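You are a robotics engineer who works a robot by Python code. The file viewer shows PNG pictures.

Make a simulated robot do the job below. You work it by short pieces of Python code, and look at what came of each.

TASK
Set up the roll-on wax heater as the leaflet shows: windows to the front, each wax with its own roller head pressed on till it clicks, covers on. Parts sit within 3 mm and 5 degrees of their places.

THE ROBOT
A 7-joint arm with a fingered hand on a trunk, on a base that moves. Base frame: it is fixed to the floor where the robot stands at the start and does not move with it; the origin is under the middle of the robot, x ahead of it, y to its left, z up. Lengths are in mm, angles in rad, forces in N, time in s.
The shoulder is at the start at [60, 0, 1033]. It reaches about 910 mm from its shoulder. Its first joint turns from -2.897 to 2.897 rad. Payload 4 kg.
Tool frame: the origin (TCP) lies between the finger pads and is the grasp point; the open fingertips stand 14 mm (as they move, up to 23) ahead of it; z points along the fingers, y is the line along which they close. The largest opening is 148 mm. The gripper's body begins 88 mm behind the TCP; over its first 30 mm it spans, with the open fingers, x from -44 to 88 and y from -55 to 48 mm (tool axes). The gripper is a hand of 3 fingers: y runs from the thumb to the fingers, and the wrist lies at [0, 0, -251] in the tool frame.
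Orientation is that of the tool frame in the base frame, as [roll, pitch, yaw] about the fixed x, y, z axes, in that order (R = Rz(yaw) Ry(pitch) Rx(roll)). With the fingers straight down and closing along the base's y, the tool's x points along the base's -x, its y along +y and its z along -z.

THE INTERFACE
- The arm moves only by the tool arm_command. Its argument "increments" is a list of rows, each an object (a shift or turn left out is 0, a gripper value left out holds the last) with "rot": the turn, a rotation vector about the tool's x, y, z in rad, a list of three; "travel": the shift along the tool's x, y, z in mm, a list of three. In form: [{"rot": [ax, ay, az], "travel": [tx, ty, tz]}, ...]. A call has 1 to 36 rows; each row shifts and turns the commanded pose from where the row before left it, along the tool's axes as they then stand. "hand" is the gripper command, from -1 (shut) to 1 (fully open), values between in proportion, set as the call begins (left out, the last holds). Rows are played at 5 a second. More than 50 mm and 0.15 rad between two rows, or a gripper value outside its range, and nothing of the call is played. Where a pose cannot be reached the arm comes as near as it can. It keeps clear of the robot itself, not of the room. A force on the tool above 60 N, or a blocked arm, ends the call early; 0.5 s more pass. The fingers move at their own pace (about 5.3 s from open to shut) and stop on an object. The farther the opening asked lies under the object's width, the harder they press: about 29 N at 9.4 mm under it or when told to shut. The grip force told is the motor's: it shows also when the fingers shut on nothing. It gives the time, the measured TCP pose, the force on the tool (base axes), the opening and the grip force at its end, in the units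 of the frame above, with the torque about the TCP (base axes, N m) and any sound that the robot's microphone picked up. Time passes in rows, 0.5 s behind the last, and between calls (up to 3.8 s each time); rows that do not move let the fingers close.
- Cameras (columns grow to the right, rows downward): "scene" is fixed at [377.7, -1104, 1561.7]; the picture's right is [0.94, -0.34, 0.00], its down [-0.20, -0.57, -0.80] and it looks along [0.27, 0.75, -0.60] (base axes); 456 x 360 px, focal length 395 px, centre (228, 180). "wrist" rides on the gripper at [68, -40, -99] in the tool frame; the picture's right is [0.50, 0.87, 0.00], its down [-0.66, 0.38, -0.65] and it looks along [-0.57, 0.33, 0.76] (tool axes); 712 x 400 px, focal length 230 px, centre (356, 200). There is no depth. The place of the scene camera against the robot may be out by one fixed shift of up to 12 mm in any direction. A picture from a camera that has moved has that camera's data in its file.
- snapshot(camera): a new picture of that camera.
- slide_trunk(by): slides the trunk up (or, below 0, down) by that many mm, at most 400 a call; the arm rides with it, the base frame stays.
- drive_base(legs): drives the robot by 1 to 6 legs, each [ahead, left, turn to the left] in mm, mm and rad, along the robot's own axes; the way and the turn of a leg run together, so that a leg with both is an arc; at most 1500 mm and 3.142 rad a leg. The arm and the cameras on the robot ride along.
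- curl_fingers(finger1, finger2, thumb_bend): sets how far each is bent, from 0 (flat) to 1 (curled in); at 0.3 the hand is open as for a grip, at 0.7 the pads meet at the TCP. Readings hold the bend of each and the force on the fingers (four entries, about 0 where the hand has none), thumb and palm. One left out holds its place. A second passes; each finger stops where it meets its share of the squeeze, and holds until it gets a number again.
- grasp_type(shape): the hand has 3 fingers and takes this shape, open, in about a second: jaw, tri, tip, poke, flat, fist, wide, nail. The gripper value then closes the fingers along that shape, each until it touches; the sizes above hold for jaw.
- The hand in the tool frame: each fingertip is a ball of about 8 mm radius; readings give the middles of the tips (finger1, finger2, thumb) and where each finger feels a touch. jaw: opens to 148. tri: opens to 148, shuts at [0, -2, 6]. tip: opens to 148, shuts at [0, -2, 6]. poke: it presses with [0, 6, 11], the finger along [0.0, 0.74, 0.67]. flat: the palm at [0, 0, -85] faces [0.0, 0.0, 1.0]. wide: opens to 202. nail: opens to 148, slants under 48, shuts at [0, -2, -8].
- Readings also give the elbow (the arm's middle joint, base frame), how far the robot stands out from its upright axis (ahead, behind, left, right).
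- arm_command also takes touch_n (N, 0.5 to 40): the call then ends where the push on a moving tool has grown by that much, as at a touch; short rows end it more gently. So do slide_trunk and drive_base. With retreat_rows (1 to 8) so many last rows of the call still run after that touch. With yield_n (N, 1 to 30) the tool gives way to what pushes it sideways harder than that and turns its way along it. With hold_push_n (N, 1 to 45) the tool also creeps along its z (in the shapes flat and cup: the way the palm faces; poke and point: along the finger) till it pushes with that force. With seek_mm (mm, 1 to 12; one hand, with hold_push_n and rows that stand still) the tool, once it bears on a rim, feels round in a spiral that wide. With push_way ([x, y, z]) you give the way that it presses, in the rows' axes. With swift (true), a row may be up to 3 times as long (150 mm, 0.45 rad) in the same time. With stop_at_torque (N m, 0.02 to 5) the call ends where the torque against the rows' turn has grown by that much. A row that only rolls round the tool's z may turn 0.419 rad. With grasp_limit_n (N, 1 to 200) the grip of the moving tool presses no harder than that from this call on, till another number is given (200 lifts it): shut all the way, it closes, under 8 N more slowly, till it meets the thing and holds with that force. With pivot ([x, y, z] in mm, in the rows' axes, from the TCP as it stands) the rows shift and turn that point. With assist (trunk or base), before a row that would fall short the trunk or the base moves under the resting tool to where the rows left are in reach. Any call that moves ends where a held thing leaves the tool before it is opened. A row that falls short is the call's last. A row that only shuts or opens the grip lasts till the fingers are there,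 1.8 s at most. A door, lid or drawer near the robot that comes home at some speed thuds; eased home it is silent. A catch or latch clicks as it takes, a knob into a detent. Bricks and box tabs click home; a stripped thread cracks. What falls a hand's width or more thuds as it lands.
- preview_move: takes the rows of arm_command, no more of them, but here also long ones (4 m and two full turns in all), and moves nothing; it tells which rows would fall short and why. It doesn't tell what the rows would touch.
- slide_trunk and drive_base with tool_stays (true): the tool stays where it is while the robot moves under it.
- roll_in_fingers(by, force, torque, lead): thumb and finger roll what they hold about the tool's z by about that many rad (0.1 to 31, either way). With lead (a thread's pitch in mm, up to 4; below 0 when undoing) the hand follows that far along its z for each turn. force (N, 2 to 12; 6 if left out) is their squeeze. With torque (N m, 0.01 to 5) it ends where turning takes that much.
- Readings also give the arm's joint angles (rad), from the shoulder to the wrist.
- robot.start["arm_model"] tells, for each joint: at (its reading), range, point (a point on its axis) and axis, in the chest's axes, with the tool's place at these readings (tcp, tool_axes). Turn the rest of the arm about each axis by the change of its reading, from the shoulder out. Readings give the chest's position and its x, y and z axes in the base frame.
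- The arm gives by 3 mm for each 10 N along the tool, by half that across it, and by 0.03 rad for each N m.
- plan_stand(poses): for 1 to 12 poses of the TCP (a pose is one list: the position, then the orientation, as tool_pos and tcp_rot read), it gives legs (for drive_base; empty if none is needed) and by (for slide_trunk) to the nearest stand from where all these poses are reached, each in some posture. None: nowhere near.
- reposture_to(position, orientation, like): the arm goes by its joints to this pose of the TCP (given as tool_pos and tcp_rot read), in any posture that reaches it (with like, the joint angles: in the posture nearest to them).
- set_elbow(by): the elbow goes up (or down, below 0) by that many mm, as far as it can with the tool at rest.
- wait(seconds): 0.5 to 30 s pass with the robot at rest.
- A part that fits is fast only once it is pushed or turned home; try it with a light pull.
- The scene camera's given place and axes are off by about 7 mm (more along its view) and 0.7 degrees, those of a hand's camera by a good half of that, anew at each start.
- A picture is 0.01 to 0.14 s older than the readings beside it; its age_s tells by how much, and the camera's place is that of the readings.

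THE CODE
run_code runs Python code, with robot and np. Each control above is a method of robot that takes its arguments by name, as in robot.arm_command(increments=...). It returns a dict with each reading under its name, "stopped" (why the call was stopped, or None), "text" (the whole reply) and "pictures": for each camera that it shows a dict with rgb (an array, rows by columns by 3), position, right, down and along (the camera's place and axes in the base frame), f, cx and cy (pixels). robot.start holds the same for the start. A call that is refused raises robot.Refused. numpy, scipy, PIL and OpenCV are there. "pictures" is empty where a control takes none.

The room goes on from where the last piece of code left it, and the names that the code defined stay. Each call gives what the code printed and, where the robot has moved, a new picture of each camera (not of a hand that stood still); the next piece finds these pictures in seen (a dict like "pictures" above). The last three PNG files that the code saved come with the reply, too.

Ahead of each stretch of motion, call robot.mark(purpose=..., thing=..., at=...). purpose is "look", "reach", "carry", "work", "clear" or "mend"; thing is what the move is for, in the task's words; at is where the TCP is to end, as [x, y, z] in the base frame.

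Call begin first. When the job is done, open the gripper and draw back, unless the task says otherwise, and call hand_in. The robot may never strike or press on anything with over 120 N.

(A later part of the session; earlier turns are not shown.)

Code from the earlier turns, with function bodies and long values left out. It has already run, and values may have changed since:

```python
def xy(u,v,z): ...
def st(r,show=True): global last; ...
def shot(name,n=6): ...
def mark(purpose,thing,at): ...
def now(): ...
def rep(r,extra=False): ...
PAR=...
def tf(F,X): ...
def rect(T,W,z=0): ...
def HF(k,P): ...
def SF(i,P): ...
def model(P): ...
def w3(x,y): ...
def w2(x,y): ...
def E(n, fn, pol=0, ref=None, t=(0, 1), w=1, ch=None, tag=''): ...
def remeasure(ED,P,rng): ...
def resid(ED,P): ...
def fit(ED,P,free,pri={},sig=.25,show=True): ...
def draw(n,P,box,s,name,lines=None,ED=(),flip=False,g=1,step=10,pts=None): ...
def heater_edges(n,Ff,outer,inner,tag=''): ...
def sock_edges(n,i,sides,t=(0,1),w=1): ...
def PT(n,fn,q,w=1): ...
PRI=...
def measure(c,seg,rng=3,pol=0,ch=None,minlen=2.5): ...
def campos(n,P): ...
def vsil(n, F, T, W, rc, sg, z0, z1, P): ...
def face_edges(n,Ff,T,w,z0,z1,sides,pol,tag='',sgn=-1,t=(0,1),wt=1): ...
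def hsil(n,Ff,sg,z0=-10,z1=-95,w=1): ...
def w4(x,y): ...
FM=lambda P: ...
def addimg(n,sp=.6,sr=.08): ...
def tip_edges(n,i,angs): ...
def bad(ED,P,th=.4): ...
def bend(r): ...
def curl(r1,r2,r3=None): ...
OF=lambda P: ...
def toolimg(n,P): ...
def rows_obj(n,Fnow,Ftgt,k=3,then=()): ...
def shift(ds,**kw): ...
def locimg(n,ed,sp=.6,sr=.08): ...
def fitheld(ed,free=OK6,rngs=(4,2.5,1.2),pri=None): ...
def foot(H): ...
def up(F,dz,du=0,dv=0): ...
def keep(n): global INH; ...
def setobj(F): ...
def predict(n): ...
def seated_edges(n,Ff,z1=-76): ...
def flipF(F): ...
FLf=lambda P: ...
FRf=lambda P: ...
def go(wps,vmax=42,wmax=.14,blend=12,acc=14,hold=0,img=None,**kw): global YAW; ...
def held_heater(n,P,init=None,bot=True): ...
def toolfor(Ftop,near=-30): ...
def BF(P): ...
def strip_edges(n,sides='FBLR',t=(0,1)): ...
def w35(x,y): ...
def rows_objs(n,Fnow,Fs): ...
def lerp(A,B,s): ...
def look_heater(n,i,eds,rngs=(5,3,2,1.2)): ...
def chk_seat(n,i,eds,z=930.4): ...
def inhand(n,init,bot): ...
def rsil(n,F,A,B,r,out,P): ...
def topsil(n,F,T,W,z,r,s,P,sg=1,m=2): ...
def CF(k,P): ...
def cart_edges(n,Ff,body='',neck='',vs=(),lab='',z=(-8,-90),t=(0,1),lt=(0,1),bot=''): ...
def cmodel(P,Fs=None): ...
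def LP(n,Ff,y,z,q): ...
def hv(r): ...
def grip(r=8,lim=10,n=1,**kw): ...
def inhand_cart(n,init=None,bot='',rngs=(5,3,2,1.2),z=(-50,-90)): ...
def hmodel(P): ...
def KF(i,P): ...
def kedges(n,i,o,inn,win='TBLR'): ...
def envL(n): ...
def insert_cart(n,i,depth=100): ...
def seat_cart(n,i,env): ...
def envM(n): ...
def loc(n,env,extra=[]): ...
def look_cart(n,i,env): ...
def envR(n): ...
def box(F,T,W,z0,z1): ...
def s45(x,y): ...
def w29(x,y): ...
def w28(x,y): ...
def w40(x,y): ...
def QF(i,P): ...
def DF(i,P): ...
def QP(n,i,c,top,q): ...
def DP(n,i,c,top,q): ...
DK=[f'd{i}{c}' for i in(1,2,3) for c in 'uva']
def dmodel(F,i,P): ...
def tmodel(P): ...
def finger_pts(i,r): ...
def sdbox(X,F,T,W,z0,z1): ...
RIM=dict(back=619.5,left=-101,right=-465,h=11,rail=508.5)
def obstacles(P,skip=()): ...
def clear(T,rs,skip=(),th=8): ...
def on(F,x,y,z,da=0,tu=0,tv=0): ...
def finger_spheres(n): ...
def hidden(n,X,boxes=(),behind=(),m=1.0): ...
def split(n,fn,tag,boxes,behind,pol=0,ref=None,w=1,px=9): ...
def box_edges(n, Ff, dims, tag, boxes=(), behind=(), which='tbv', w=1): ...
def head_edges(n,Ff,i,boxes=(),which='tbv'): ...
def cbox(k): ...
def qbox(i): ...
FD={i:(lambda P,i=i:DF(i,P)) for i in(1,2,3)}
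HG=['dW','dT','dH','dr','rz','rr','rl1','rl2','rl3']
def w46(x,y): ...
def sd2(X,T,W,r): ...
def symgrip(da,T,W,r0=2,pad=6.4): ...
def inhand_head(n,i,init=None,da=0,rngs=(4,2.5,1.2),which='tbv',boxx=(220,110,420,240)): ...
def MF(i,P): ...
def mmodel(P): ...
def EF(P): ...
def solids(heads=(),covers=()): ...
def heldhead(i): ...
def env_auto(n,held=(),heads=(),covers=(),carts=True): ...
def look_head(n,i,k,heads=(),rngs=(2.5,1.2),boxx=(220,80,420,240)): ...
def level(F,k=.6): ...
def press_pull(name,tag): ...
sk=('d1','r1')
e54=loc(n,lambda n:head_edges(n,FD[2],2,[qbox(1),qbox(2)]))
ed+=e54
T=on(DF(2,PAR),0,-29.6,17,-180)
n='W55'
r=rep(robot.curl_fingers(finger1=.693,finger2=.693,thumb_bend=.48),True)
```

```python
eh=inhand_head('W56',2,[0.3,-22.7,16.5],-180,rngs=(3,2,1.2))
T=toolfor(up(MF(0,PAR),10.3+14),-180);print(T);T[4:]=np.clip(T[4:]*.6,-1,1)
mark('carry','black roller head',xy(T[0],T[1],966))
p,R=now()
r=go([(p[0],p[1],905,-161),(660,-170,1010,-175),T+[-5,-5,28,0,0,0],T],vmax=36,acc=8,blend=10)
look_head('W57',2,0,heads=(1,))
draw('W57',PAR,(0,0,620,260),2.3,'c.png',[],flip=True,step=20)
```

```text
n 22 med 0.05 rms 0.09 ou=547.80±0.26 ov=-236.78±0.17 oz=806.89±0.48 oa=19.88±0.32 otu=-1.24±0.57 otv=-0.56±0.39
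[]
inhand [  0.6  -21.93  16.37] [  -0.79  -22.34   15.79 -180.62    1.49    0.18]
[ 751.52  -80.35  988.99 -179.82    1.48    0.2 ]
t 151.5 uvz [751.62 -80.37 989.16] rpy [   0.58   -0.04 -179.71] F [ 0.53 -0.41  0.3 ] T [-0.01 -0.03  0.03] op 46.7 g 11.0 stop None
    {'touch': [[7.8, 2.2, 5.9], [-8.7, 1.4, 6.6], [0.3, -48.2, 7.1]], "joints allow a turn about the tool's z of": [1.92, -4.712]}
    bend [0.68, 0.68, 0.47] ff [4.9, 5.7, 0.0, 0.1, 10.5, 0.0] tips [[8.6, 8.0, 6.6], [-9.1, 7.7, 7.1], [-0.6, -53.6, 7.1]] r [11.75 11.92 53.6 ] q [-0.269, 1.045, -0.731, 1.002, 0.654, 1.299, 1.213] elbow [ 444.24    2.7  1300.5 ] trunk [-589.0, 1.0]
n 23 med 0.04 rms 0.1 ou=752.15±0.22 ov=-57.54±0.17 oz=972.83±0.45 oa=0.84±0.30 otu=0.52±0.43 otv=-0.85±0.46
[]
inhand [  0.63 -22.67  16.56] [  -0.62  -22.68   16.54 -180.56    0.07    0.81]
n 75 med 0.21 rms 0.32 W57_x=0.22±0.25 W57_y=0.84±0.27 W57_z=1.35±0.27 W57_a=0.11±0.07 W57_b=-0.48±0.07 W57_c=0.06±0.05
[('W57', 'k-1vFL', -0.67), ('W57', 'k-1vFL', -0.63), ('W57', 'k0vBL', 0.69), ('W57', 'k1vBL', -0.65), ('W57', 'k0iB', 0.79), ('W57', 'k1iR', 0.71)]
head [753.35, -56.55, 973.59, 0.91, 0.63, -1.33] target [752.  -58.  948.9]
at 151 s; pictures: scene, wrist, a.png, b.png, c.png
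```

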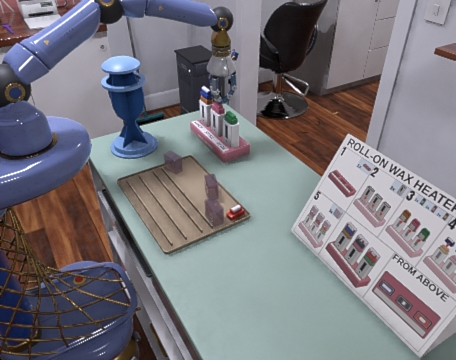

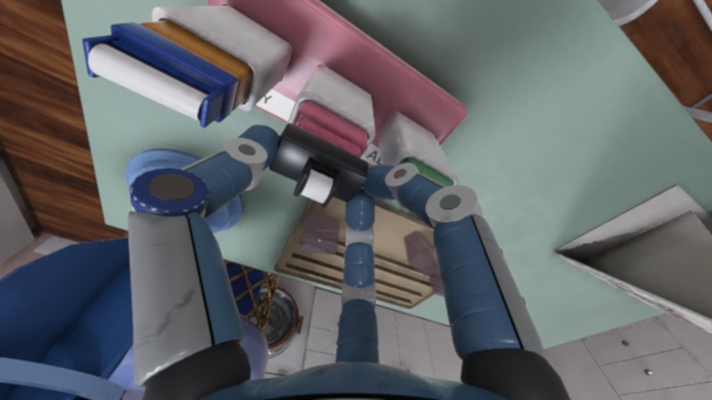

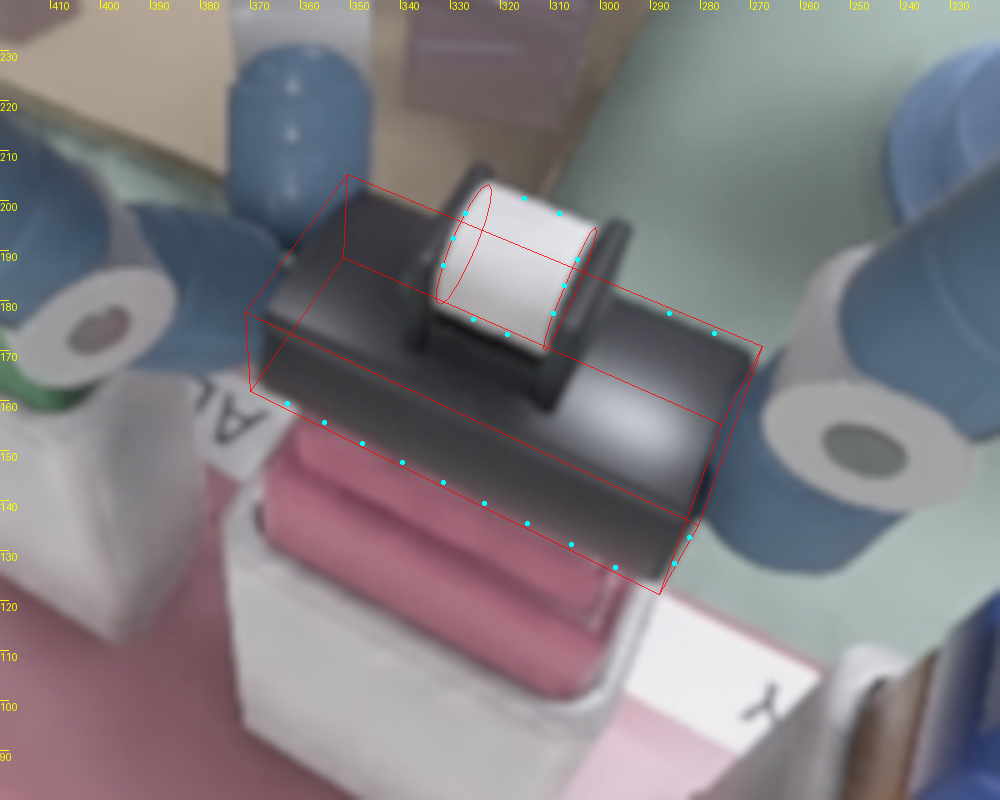

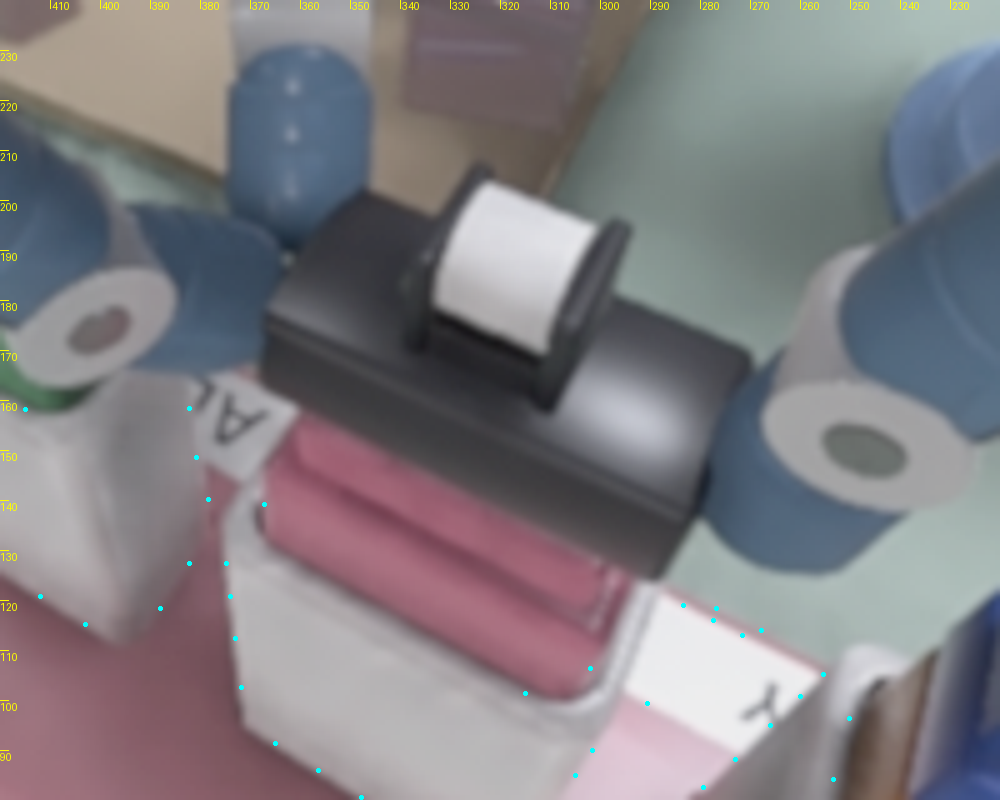

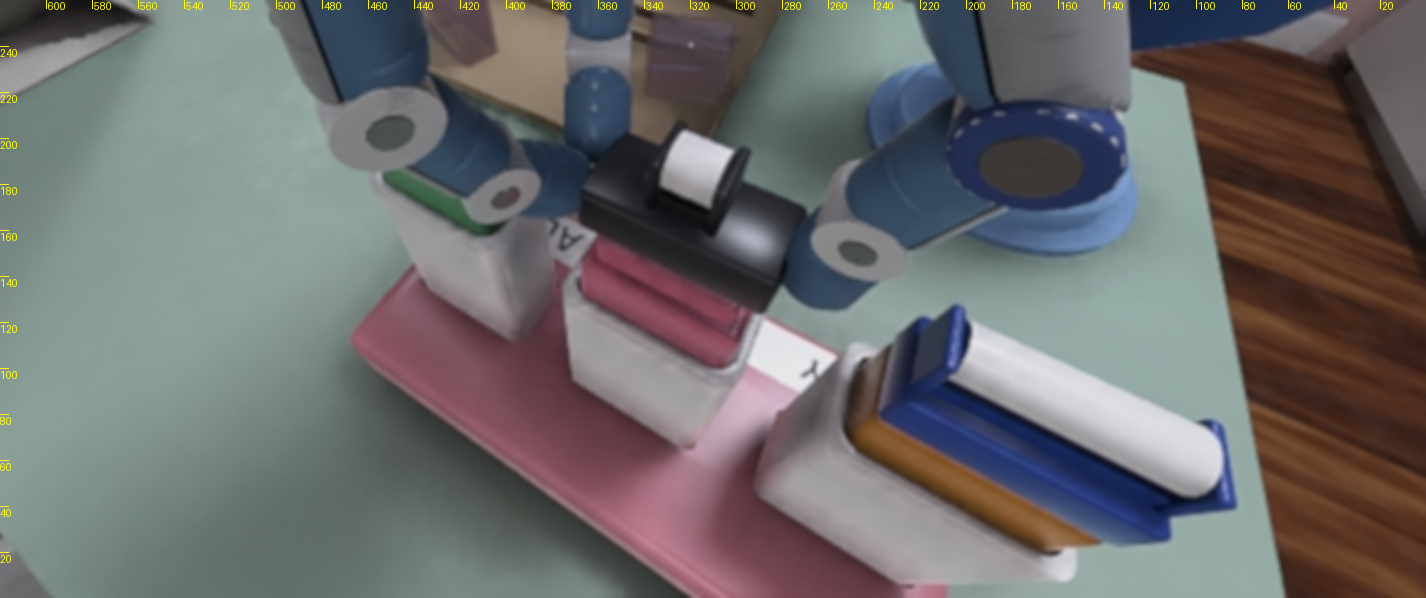

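```python
F0=level(OF(PAR));F1=up(MF(0,PAR),13.2,.2,.2)
r=rep(robot.arm_command(increments=rows_objs('W57',F0,[lerp(F0,F1,.4),lerp(F0,F1,.8),F1])),True)
look_head('W58',2,0,heads=(1,))
e=F1[0]-OF(PAR)[0];print(e)
assert np.linalg.norm(e[:2])<2
dz=PAR['oz']-PAR['mz']+1.8
r=shift([(.7*e[0],.7*e[1],-1)]+[(0,0,-(dz-1)/9)]*9,touch_n=4)
look_head('W59',2,0,heads=(1,))
```

```text
t 152.6 uvz [750.23 -82.39 976.72] rpy [   0.3     0.52 -179.73] F [ 0.25 -0.25  0.4 ] T [-0.02 -0.07  0.01] op 46.7 g 10.9 stop None
    {'touch': [[7.7, 1.9, 5.9], [-9.4, 2.1, 6.7], [0.3, -47.3, 7.4]], "joints allow a turn about the tool's z of": [1.92, -4.712]}
    bend [0.68, 0.68, 0.47] ff [4.8, 5.7, 0.0, 0.0, 10.5, 0.0] tips [[8.6, 8.0, 6.6], [-9.1, 7.7, 7.1], [-0.6, -53.6, 7.1]] r [11.75 11.92 53.6 ] q [-0.269, 1.061, -0.726, 1.011, 0.653, 1.285, 1.21] elbow [ 446.3     4.33 1294.2 ] trunk [-589.0, 1.0]
n 23 med 0.06 rms 0.08 ou=750.84±0.22 ov=-59.65±0.16 oz=960.68±0.45 oa=0.50±0.30 otu=0.05±0.43 otv=-0.14±0.46
[]
inhand [  0.87 -22.65  16.15] [  -0.77  -22.72   16.06 -180.23    0.26    0.67]
n 61 med 0.21 rms 0.34 W58_x=-0.03±0.25 W58_y=1.10±0.32 W58_z=2.12±0.29 W58_a=0.21±0.08 W58_b=-0.49±0.08 W58_c=0.06±0.06
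[('W58', 'etF', 0.57), ('W58', 'k-1vFL', -0.59), ('W58', 'k0vBL', 0.72), ('W58', 'k0vBL', 0.58), ('W58', 'c0vBL', 1.39), ('W58', 'k0iB', 0.75), ('W58', 'stripF', -0.52)]
head [751.82, -58.2, 962.16, 0.57, 0.26, -0.64] target [752.  -58.  948.9]
[ 0.38  0.4  -0.06]
t 154.9 uvz [750.74 -81.48 965.62] rpy [   0.32    0.54 -179.78] F [ 0.75 -0.86 -0.2 ] T [-0.04 -0.    0.  ] op 46.7 g 10.9 stop stopped in row 9: the force on the tool changed by as much as was asked; the commanded pose now lies on the row's line, as far along as the tool got
    {'touch': [[8.0, 1.8, 5.6], [-9.7, 2.2, 7.4], [-0.1, -48.0, 7.3]], "joints allow a turn about the tool's z of": [1.92, -4.712], 'heard': 'snap', 'stopped in row 9': "the force on the tool changed by as much as was asked; the commanded pose now lies on the row's line, as far along as the tool got"}
    bend [0.68, 0.68, 0.47] ff [5.2, 6.0, 0.1, 0.0, 10.5, 0.0] tips [[8.6, 8.0, 6.6], [-9.6, 7.5, 7.3], [-0.6, -53.6, 7.1]] r [11.75 12.18 53.6 ] q [-0.267, 1.075, -0.719, 1.012, 0.656, 1.267, 1.21] elbow [ 448.24    4.86 1290.1 ] trunk [-589.0, 1.0]
n 22 med 0.03 rms 0.04 ou=751.21±0.23 ov=-58.79±0.21 oz=949.52±0.46 oa=0.48±0.32 otu=-0.35±0.50 otv=0.45±0.46
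[]
inhand [  0.71 -22.59  16.22] [  -0.79  -22.78   15.96 -180.25    0.67    0.08]
n 70 med 0.31 rms 0.35 W59_x=0.33±0.23 W59_y=0.87±0.29 W59_z=3.97±0.25 W59_a=0.11±0.08 W59_b=-0.48±0.08 W59_c=-0.05±0.06
[('W59', 'etF', 0.51), ('W59', 'k-1vFL', -0.67), ('W59', 'k0vBL', 0.63), ('W59', 'k0vBL', 0.66), ('W59', 'k0vBL', 0.51), ('W59', 'k0iB', 0.56), ('W59', 'k1iR', -0.65)]
head [752.5, -57.64, 952.89, 0.43, -0.23, -0.03] target [752.  -58.  948.9]
at 155 s; pictures: scene, wrist, a.png, b.png
```

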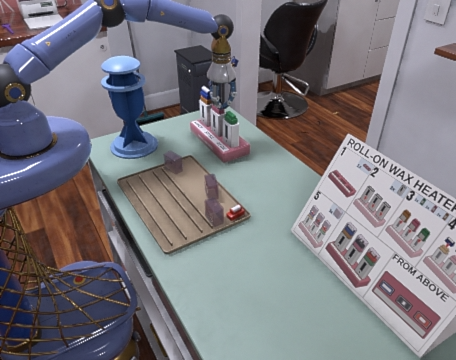

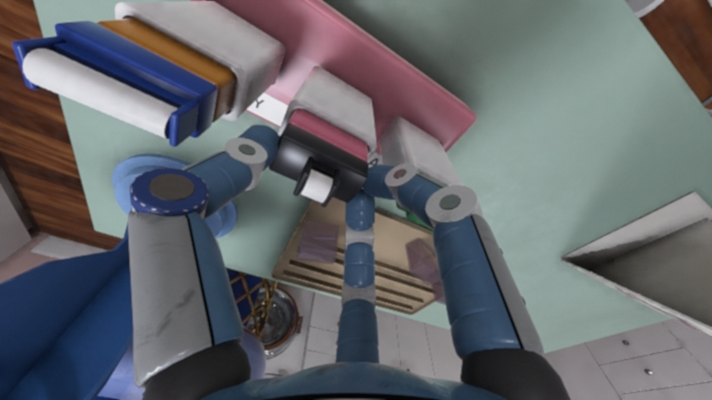

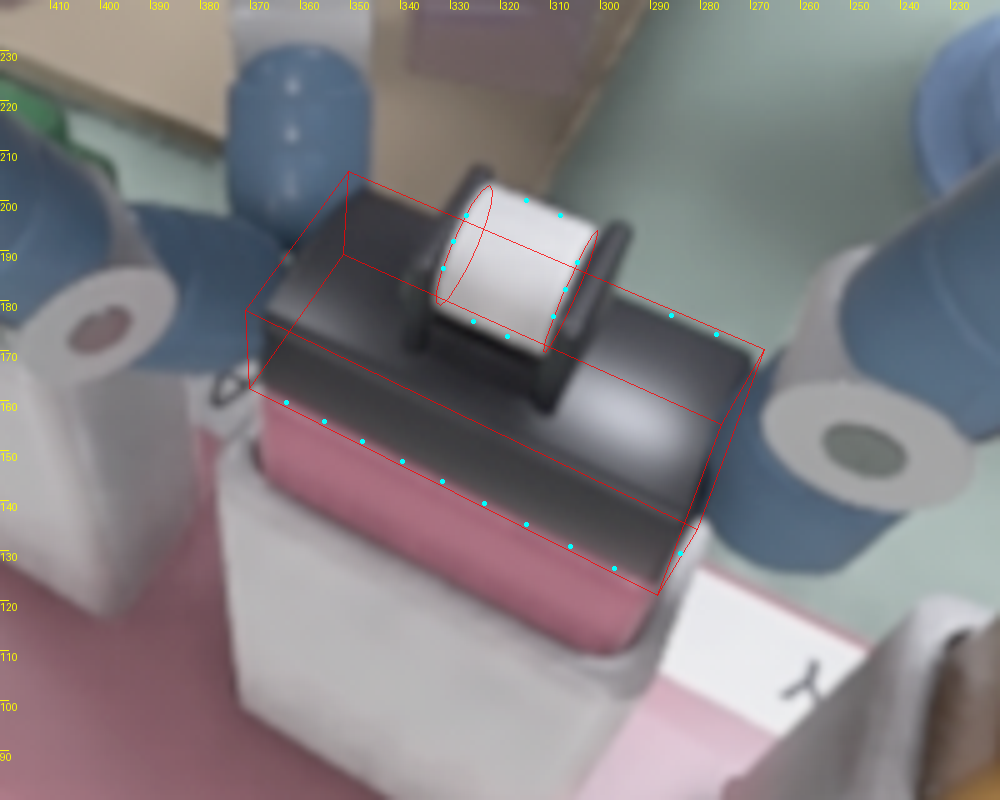

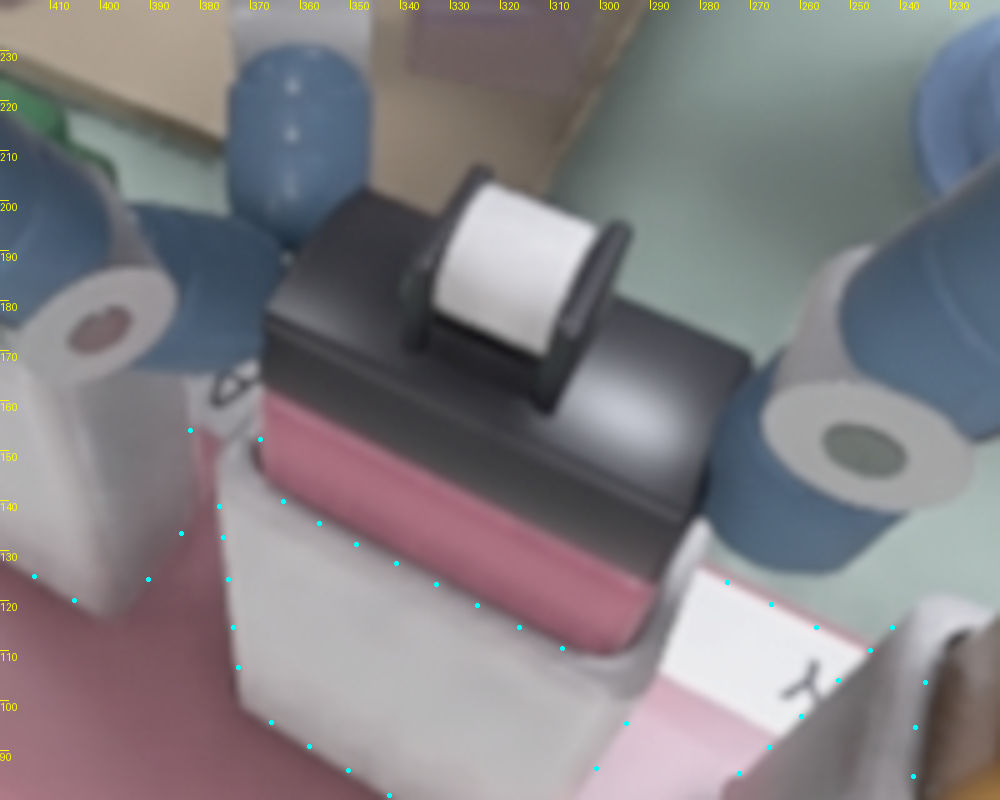

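```python
z=press_pull('black roller head','W60')
print(last['mean force'])
assert last['mean force'][2]<-.55
mark('clear','black roller head',xy(752,-85,1010))
r=rep(robot.curl_fingers(finger1=.65,finger2=.65,thumb_bend=.42),True)
n='W61';shot(n);addimg(n,1,.12)
draw(n,PAR,(0,0,520,220),2.75,'a.png',mmodel(PAR)[12:]+hmodel(PAR)+dmodel(MF(1,PAR),1,PAR)+[tf(SF(i,PAR),rect(PAR['sT'],PAR['sW'])) for i in(-1,0,1)],flip=True,step=20)
```

```text
t 156.1 uvz [750.74 -82.79 965.96] rpy [   0.7     0.94 -179.71] F [ 0.84 -0.88  7.2 ] T [ 0.1   0.03 -0.02] op 46.5 g 11.3 stop None
    {'touch': [[7.6, 1.8, 5.9], [-8.6, 1.7, 6.2], [-0.3, -47.6, 7.5]], "joints allow a turn about the tool's z of": [1.92, -4.712]}
    bend [0.69, 0.68, 0.47] ff [5.3, 6.2, 0.1, 0.1, 10.8, 0.0] tips [[8.5, 7.4, 5.8], [-7.9, 7.2, 5.8], [0.1, -53.7, 7.1]] r [11.27 10.69 53.7 ] q [-0.26, 1.082, -0.714, 1.002, 0.658, 1.276, 1.211] elbow [ 450.36    7.81 1291.4 ] trunk [-589.0, 1.0]
t 157.2 uvz [752.18 -81.31 966.22] rpy [   0.31    1.1  -179.74] F [ 0.78 -0.16 -1.8 ] T [-0.1   0.01 -0.01] op 46.4 g 10.1 stop None
    {'mean force': [0.02, -1.06, -0.96], 'touch': [[8.1, 2.3, 6.2], [-9.1, 1.8, 6.7], [-0.3, -48.3, 7.2]], "joints allow a turn about the tool's z of": [1.92, -4.712]}
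    bend [0.68, 0.68, 0.47] ff [5.1, 5.8, 0.0, 0.0, 10.3, 0.0] tips [[7.8, 8.3, 6.4], [-8.6, 6.4, 7.3], [0.1, -53.7, 7.1]] r [11.39 10.72 53.7 ] q [-0.264, 1.079, -0.716, 1.002, 0.653, 1.279, 1.215] elbow [ 450.13    3.57 1288.5 ] trunk [-589.0, 1.0]
[0.02, -1.06, -0.96]
t 158.4 uvz [750.96 -80.61 966.48] rpy [   0.54    0.95 -179.76] F [-0.51 -1.02 -0.1 ] T [ 0.03  0.01 -0.01] op 59.4 g 0.2 stop None
    {'mean force': [0.19, -0.59, -0.56], 'touch': [None, [-10.8, 2.2, 7.1], None]}
    bend [0.65, 0.66, 0.42] ff [0.0, 0.4, 0.0, 0.0, 0.0, 0.1] tips [[13.2, 9.9, 6.0], [-11.7, 10.1, 6.9], [0.1, -64.0, 6.1]] r [16.5  15.46 64.  ] q [-0.262, 1.079, -0.716, 1.0, 0.654, 1.281, 1.213] elbow [ 449.79    2.92 1291.  ] trunk [-589.0, 1.0]
at 158 s; pictures: scene, wrist, a.png
```

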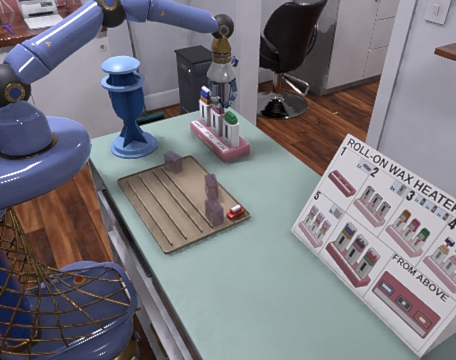

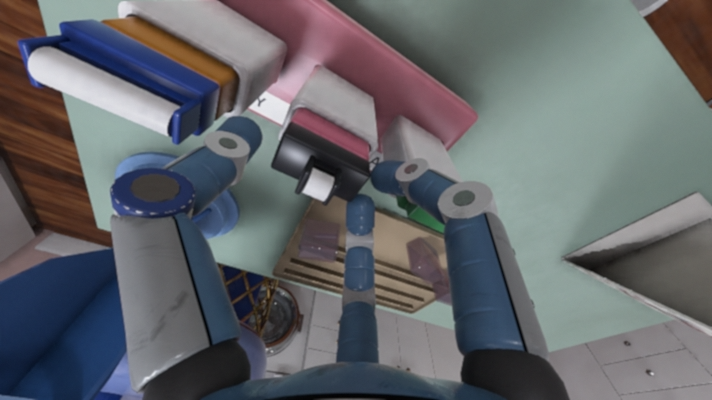

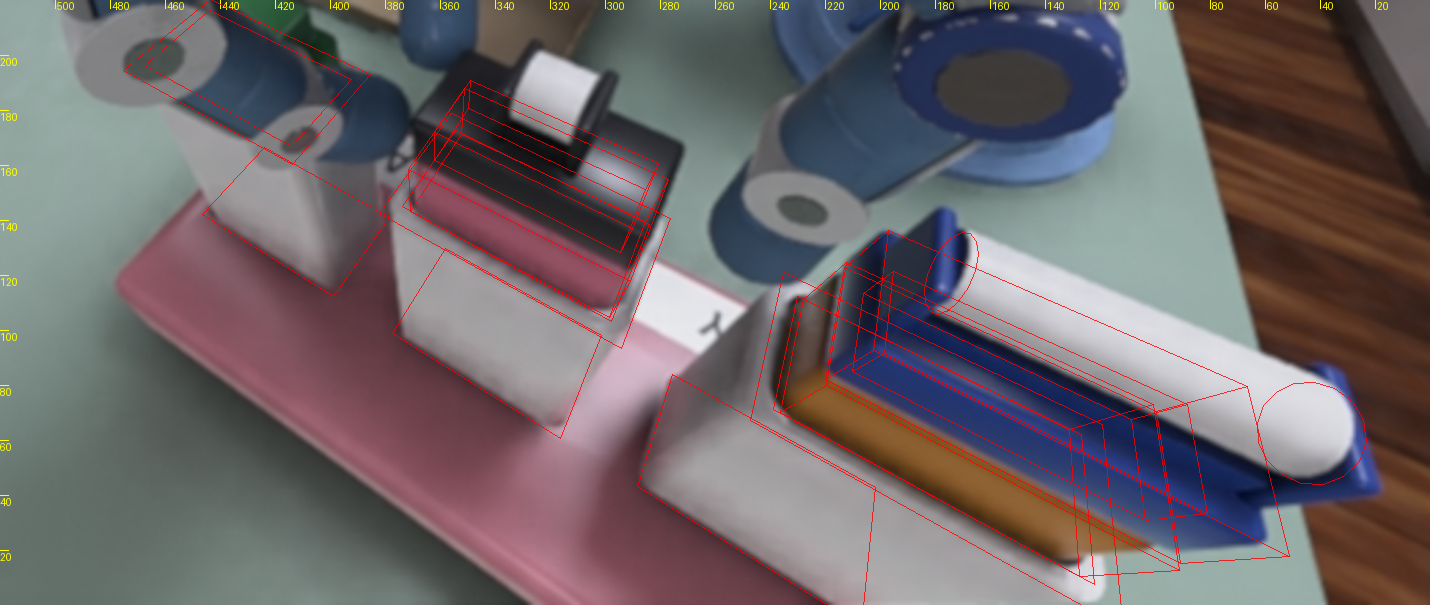

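```python
RIM['h']=8.5;sk=('d1','r1','d2','r2')
T=on(DF(3,PAR),-16,-1,72,-270);print(T,clear(T,(16,16,64),sk),clear(on(DF(3,PAR),-15.7,-1,17.5,-270),(9.5,9.5,41),sk))
mark('reach','red roller head',xy(T[0],T[1],822.5))
r=go([(751,-83,969,-179.8),(751,-84,1020,-179.8),(T[0]+10,T[1]+15,985,T[3]),(T[0],T[1],915,T[3]),T],blend=5,acc=7)
r=rep(robot.curl_fingers(finger1=.693,finger2=.693,thumb_bend=.52),True)
n='W62';shot(n)
e62=loc(n,lambda n:head_edges(n,FD[3],3,[qbox(3)]))
draw(n,PAR,(260,60,440,220),6,'a.png',dmodel(DF(3,PAR),3,PAR)+[tf(obstacles(PAR)['right'][0],[[-60,2,z],[30,2,z]]) for z in(0,8.5)],e62,flip=True,g=.7)
```

```text
[597.7373407591328, -447.59319176458786, 877.0014474503452, -172.68870225918806, 0, 0] {} {'f0-d3': 1.0, 'f0-r3': 5.4, 'f0-back': 7.9, 'f0-right': 1.1, 'f1-d3': 1.0, 'f1-r3': 5.5, 'f1-right': -0.5, 'f2-d3': 5.8}
t 162.6 uvz [ 595.88 -446.82  878.04] rpy [  -0.05   -0.09 -173.14] F [-0.86  0.27 -0.1 ] T [ 0.04  0.02 -0.02] op 55.7 g 0.0 stop None
    {"joints allow a turn about the tool's z of": [2.793, -4.014]}
    bend [0.65, 0.65, 0.43] ff [0.0, 0.0, 0.0, 0.1, 0.0, 0.0] tips [[15.1, 9.1, 6.2], [-15.6, 8.7, 6.5], [-0.5, -59.3, 5.5]] r [17.63 17.86 59.3 ] q [0.407, 1.162, -0.641, 1.115, 0.679, 1.061, 0.386] elbow [ 432.78 -199.06 1261.7 ] trunk [-589.0, 1.0]
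t 163.6 uvz [ 595.96 -446.68  878.54] rpy [  -0.07   -0.1  -173.13] F [ 0.53 -0.41 -0.7 ] T [-0.01 -0.01 -0.06] op 32.4 g 0.1 stop None
    {'mean force': [-0.11, 0.02, 0.34]}
    bend [0.69, 0.68, 0.52] ff [0.1, 0.0, 0.1, 0.1, 0.1, 0.0] tips [[8.3, 5.3, 6.2], [-8.6, 5.0, 6.2], [-0.2, -42.6, 6.6]] r [ 9.85  9.95 42.6 ] q [0.407, 1.161, -0.641, 1.117, 0.679, 1.061, 0.386] elbow [ 432.78 -199.06 1261.7 ] trunk [-589.0, 1.0]
n 22 med 0.21 rms 0.29 W62_x=0.33±0.37 W62_y=0.18±0.35 W62_z=-1.57±0.46 W62_a=-0.07±0.11 W62_b=-0.05±0.11 W62_c=0.09±0.11
[('W62', 'dtF', 0.58), ('W62', 'dvFR', -0.58)]
at 164 s; pictures: scene, wrist, a.png
```

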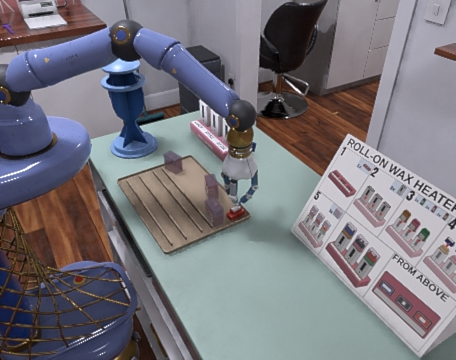

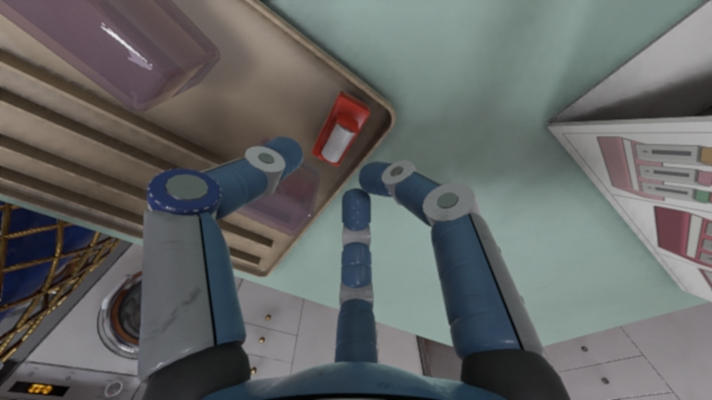

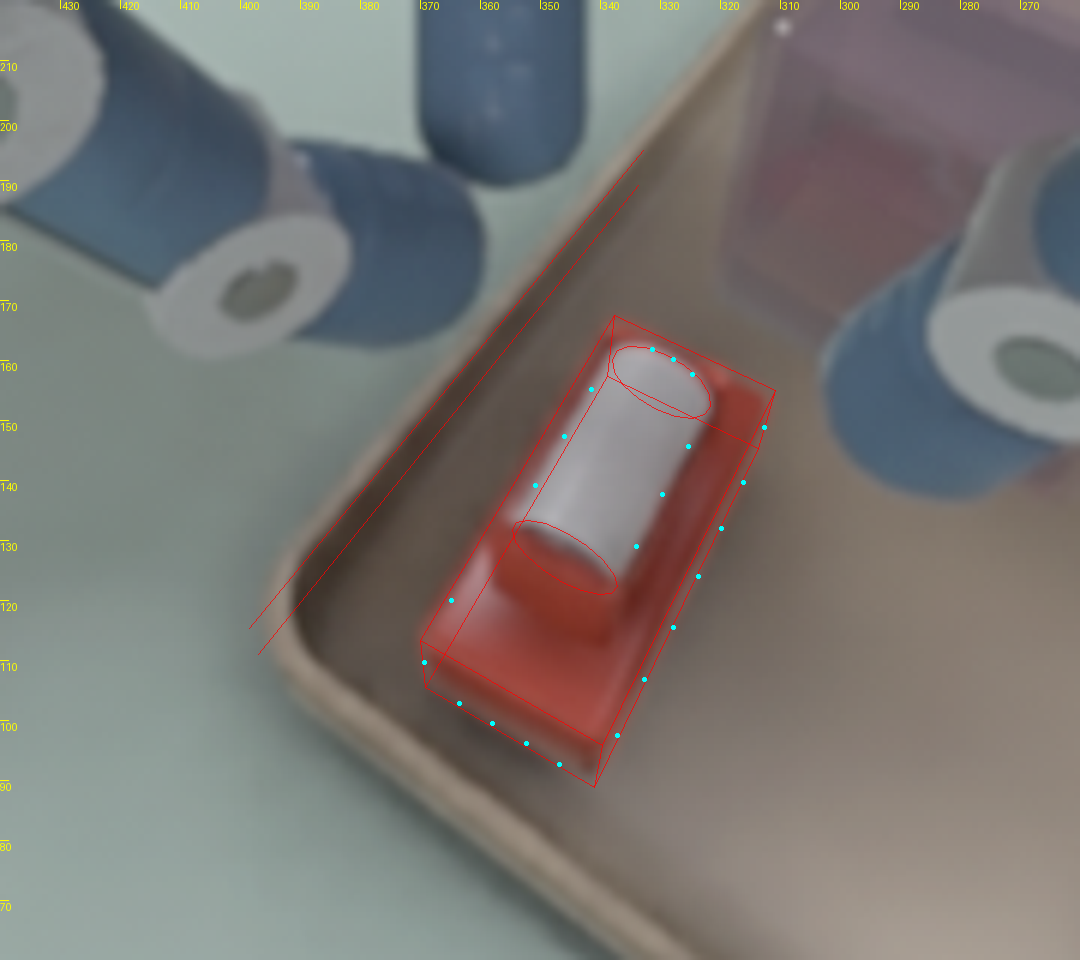

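```python
ed+=e62;DI=sum([addimg(n,.8,.1) for n in('W46','W29','W47','W48','W54','W62')],[])
remeasure(e62,PAR,1.2);fit(ed,PAR,HG+DK+['tz']+DI,PRI,sig=.3,show=False)
print({k:round(PAR[k],2) for k in HG+DK[6:]+['tz']+DI[-6:]})
T=on(DF(3,PAR),-15.2,-1,17.5,-270)
r=go([T[:2]+[858,T[3]],T[:2]+[838,T[3]]],vmax=12,acc=6,blend=3,img='W62')
n='W63';e63=loc(n,lambda n:head_edges(n,FD[3],3,[qbox(3)]));print(toolimg(n,PAR)[0],T)
draw(n,PAR,(260,80,440,240),6,'b.png',dmodel(DF(3,PAR),3,PAR),e63,flip=True,g=.7)
assert np.linalg.norm(toolimg(n,PAR)[0][:2]-T[:2])<2
r=go([T[:2]+[835,T[3]],T],vmax=3,acc=3,blend=1,img=n,touch_n=2.5)
n='W64';e64=loc(n,lambda n:head_edges(n,FD[3],3,[qbox(3)]));print(toolimg(n,PAR)[0],T)
draw(n,PAR,(260,80,440,240),6,'a.png',dmodel(DF(3,PAR),3,PAR),e64,flip=True,g=.7)
```

```text
{'dW': 49.6, 'dT': 23.28, 'dH': 15.62, 'dr': 1.61, 'rz': 26.41, 'rr': 6.5, 'rl1': 41.26, 'rl2': 11.29, 'rl3': 25.11, 'd3u': 594.66, 'd3v': -431.78, 'd3a': 96.81, 'tz': 805.09, 'W62_x': 0.47, 'W62_y': 0.16, 'W62_z': -1.06, 'W62_a': -0.03, 'W62_b': -0.04, 'W62_c': 0.01}
t 165.2 uvz [ 598.78 -448.98  839.22] rpy [  -0.15   -0.   -172.97] F [-0.31 -0.55  0.  ] T [0.01 0.01 0.01] op 32.2 g 0.1 stop None
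    {"joints allow a turn about the tool's z of": [2.793, -4.014]}
    bend [0.69, 0.69, 0.52] ff [0.0, 0.0, 0.0, 0.0, 0.0, 0.0] tips [[8.3, 5.3, 6.2], [-8.6, 5.0, 6.2], [-0.2, -41.2, 6.4]] r [ 9.85  9.95 41.2 ] q [0.428, 1.236, -0.613, 1.08, 0.693, 1.016, 0.387] elbow [ 433.1  -206.67 1234.9 ] trunk [-589.0, 1.0]
n 23 med 0.15 rms 0.23 W63_x=-1.62±0.30 W63_y=1.23±0.28 W63_z=-1.25±0.32 W63_a=-0.03±0.11 W63_b=0.02±0.11 W63_c=0.01±0.10
[('W63', 'dtF', -0.51)]
[ 597.14 -447.82  838.01] [597.4535883151401, -446.75744211116955, 822.5926978509542, -173.18911221142253, 0, 0]
t 166.7 uvz [ 597.09 -446.45  822.59] rpy [  -0.01   -0.02 -173.1 ] F [-0.08  0.12 -0.1 ] T [ 0.02  0.03 -0.02] op 32.2 g 0.3 stop None
    {'touch': [None, [-10.9, 10.8, 9.4], None], "joints allow a turn about the tool's z of": [2.793, -4.014]}
    bend [0.69, 0.69, 0.52] ff [0.0, 0.5, 0.0, 0.0, 0.1, 0.0] tips [[8.3, 5.3, 6.2], [-8.6, 5.0, 6.2], [-0.2, -41.2, 6.4]] r [ 9.85  9.95 41.2 ] q [0.431, 1.265, -0.602, 1.07, 0.7, 0.995, 0.389] elbow [ 435.47 -208.57 1227.6 ] trunk [-589.0, 1.0]
n 22 med 0.1 rms 0.17 W64_x=0.49±0.27 W64_y=-0.25±0.25 W64_z=-0.18±0.28 W64_a=-0.07±0.11 W64_b=-0.03±0.12 W64_c=-0.01±0.10
[('W64', 'dvFR', -0.55)]
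[ 597.63 -446.82  822.43] [597.4535883151401, -446.75744211116955, 822.5926978509542, -173.18911221142253, 0, 0]
at 167 s; pictures: scene, wrist, b.png, a.png
```

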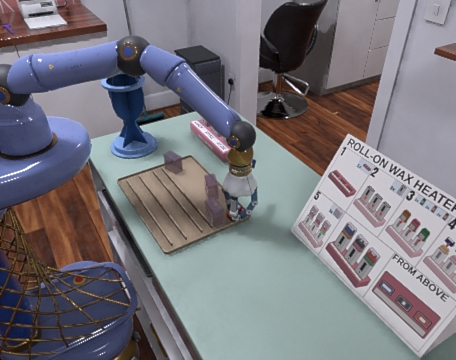

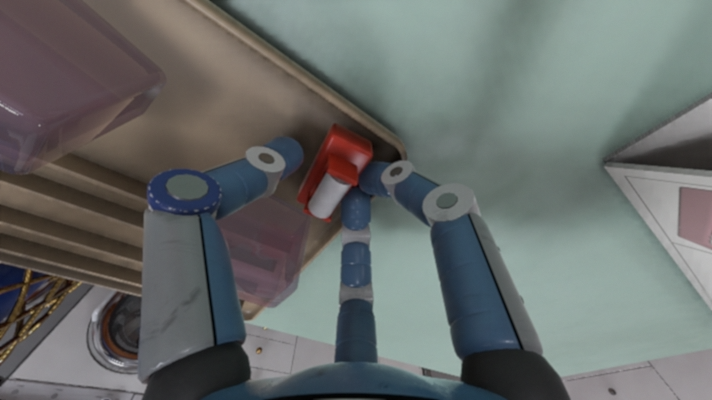

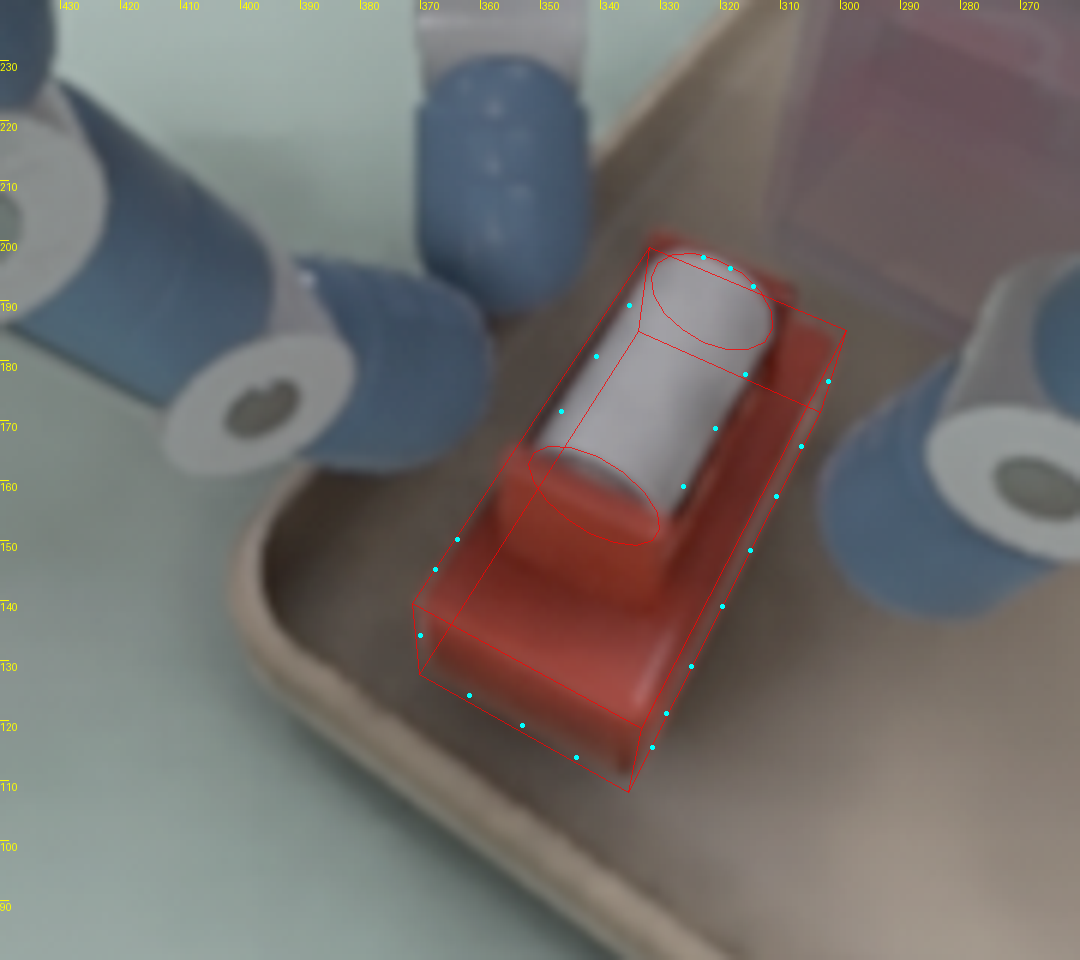

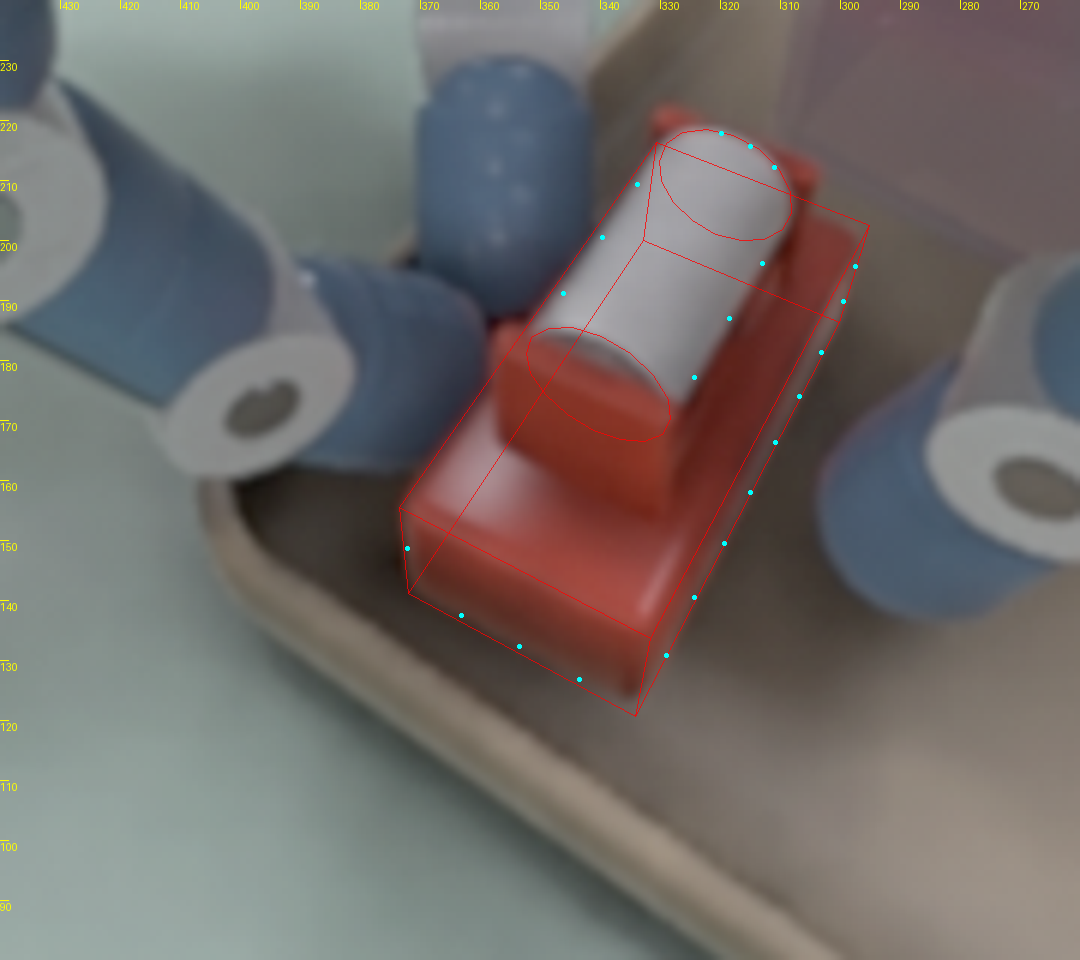

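```python
r=rep(robot.curl_fingers(thumb_bend=.61),True)
ty=[t[1] for t in r['touch'] if t];print(ty)
eh=inhand_head('W65',3,[-1,r['touch'][2][1]+11.6,17.3],-270,rngs=(3,2,1.2),boxx=(270,100,440,240))
```

```text
t 168.0 uvz [ 599.12 -447.16  824.66] rpy [   0.01   -0.02 -173.07] F [-0.61  2.06  2.3 ] T [ 0.    0.   -0.03] op 21.6 g 9.2 stop None
    {'mean force': [-0.38, 1.14, 0.4], 'touch': [[8.9, 1.0, 6.2], [-9.6, 5.6, 8.0], [-0.4, -22.9, 7.4]]}
    bend [0.68, 0.68, 0.6] ff [3.8, 6.8, 0.0, 0.0, 8.1, 0.0] tips [[7.6, 7.3, 5.6], [-9.2, 7.1, 6.1], [0.2, -28.2, 6.8]] r [10.54 11.62 28.2 ] q [0.431, 1.264, -0.602, 1.072, 0.7, 0.993, 0.391] elbow [ 438.51 -210.2  1226.8 ] trunk [-589.0, 1.0]
[1.0, 5.6, -22.9]
n 15 med 0.05 rms 0.12 ou=596.40±0.24 ov=-436.07±0.25 oz=807.64±0.57 oa=95.10±0.75 otu=1.45±0.63 otv=0.50±1.88
[('W65', 'dvFR', -0.43)]
inhand [ -1.37 -11.33  17.03] [ -10.84   -1.62   17.33 -268.17   -0.39    1.47]
at 168 s; pictures: scene, wrist, a.png
```

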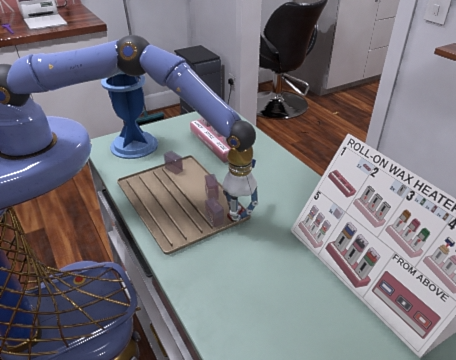

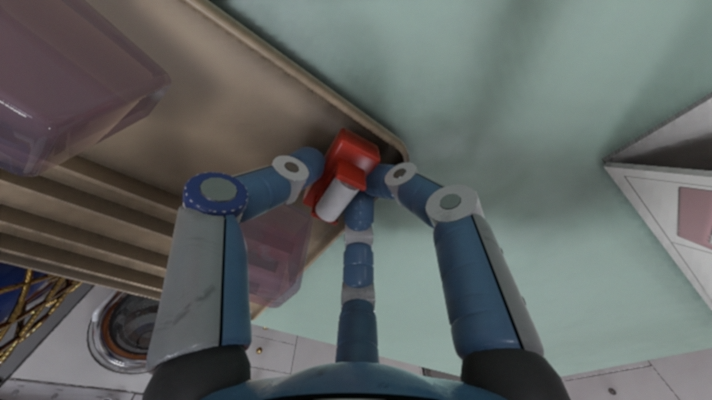

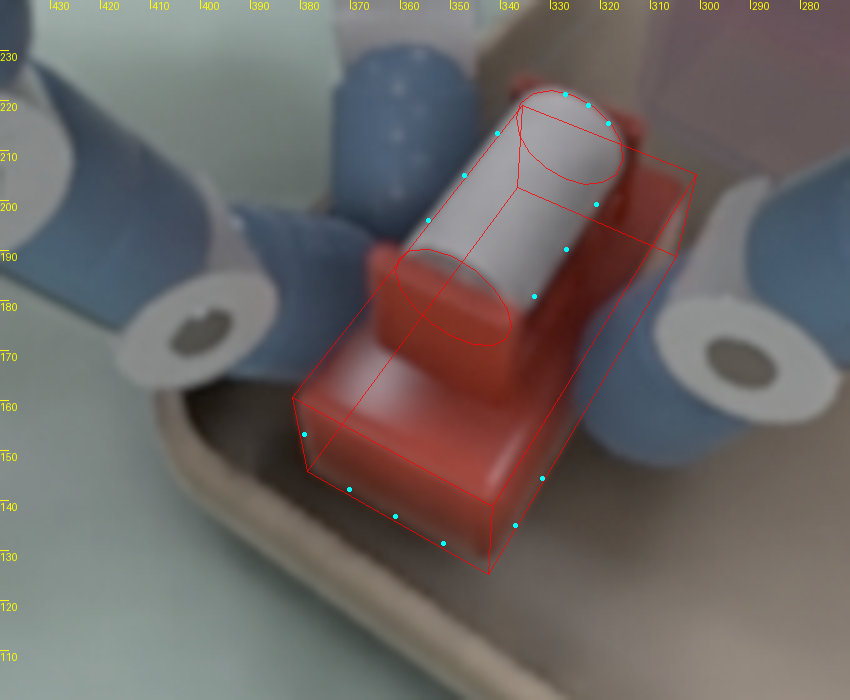

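```python
setobj(flipF(OF(PAR)));keep('W65')
T=toolfor(up(MF(-1,PAR),10.3+14),-90);print(T);T[4:]=np.clip(T[4:]*.6,-1,1)
mark('carry','red roller head',xy(T[0],T[1],966))
p,R=now()
r=go([(p[0]-.5,p[1]+3,840,-173),(p[0],p[1]+4,895,-172),(690,-290,1010,-115),T+[-5,-12,25,0,0,0],T],vmax=36,acc=7,blend=8)
look_head('W66',3,-1,heads=(1,0),boxx=(240,70,440,240))
```

```text
[ 762.64 -141.9   990.53  -88.27    0.39   -1.47]
t 172.3 uvz [ 763.8  -141.15  989.21] rpy [  0.48  -0.78 -88.58] F [ 0.8  -0.06 -0.5 ] T [0.03 0.   0.  ] op 21.4 g 6.9 stop None
    {'touch': [[8.3, 2.6, 7.2], [-9.1, 2.9, 6.8], [0.7, -20.6, 7.3]], "joints allow a turn about the tool's z of": [3.491, -2.967]}
    bend [0.67, 0.67, 0.61] ff [4.6, 2.9, 0.0, 0.0, 7.3, 0.1] tips [[8.0, 9.1, 7.3], [-9.6, 9.8, 7.9], [-0.6, -26.5, 6.5]] r [12.12 13.72 26.51] q [-0.026, 1.025, -0.422, 0.897, 0.386, 1.269, -0.339] elbow [ 449.29  -58.27 1299.6 ] trunk [-589.0, 1.0]
n 13 med 0.07 rms 0.18 ou=752.45±0.28 ov=-143.39±0.21 oz=971.36±0.70 oa=-1.86±0.81 otu=-3.66±1.64 otv=3.38±0.57
[('W66', 'dbL', -0.45)]
inhand [ -2.1  -11.65  17.68] [ 10.23   1.41  18.6  -86.74   4.26  -4.02]
n 94 med 0.04 rms 0.13 W66_x=0.24±0.29 W66_y=0.13±0.32 W66_z=0.81±0.39 W66_a=-0.00±0.09 W66_b=0.17±0.07 W66_c=0.00±0.08
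[('W66', 'k0iF', -0.61)]
head [752.35, -143.27, 972.08, -1.85, -3.66, 3.55] target [ 751.8 -143.5  948.9]
at 172 s; pictures: scene, wrist, a.png, b.png
```

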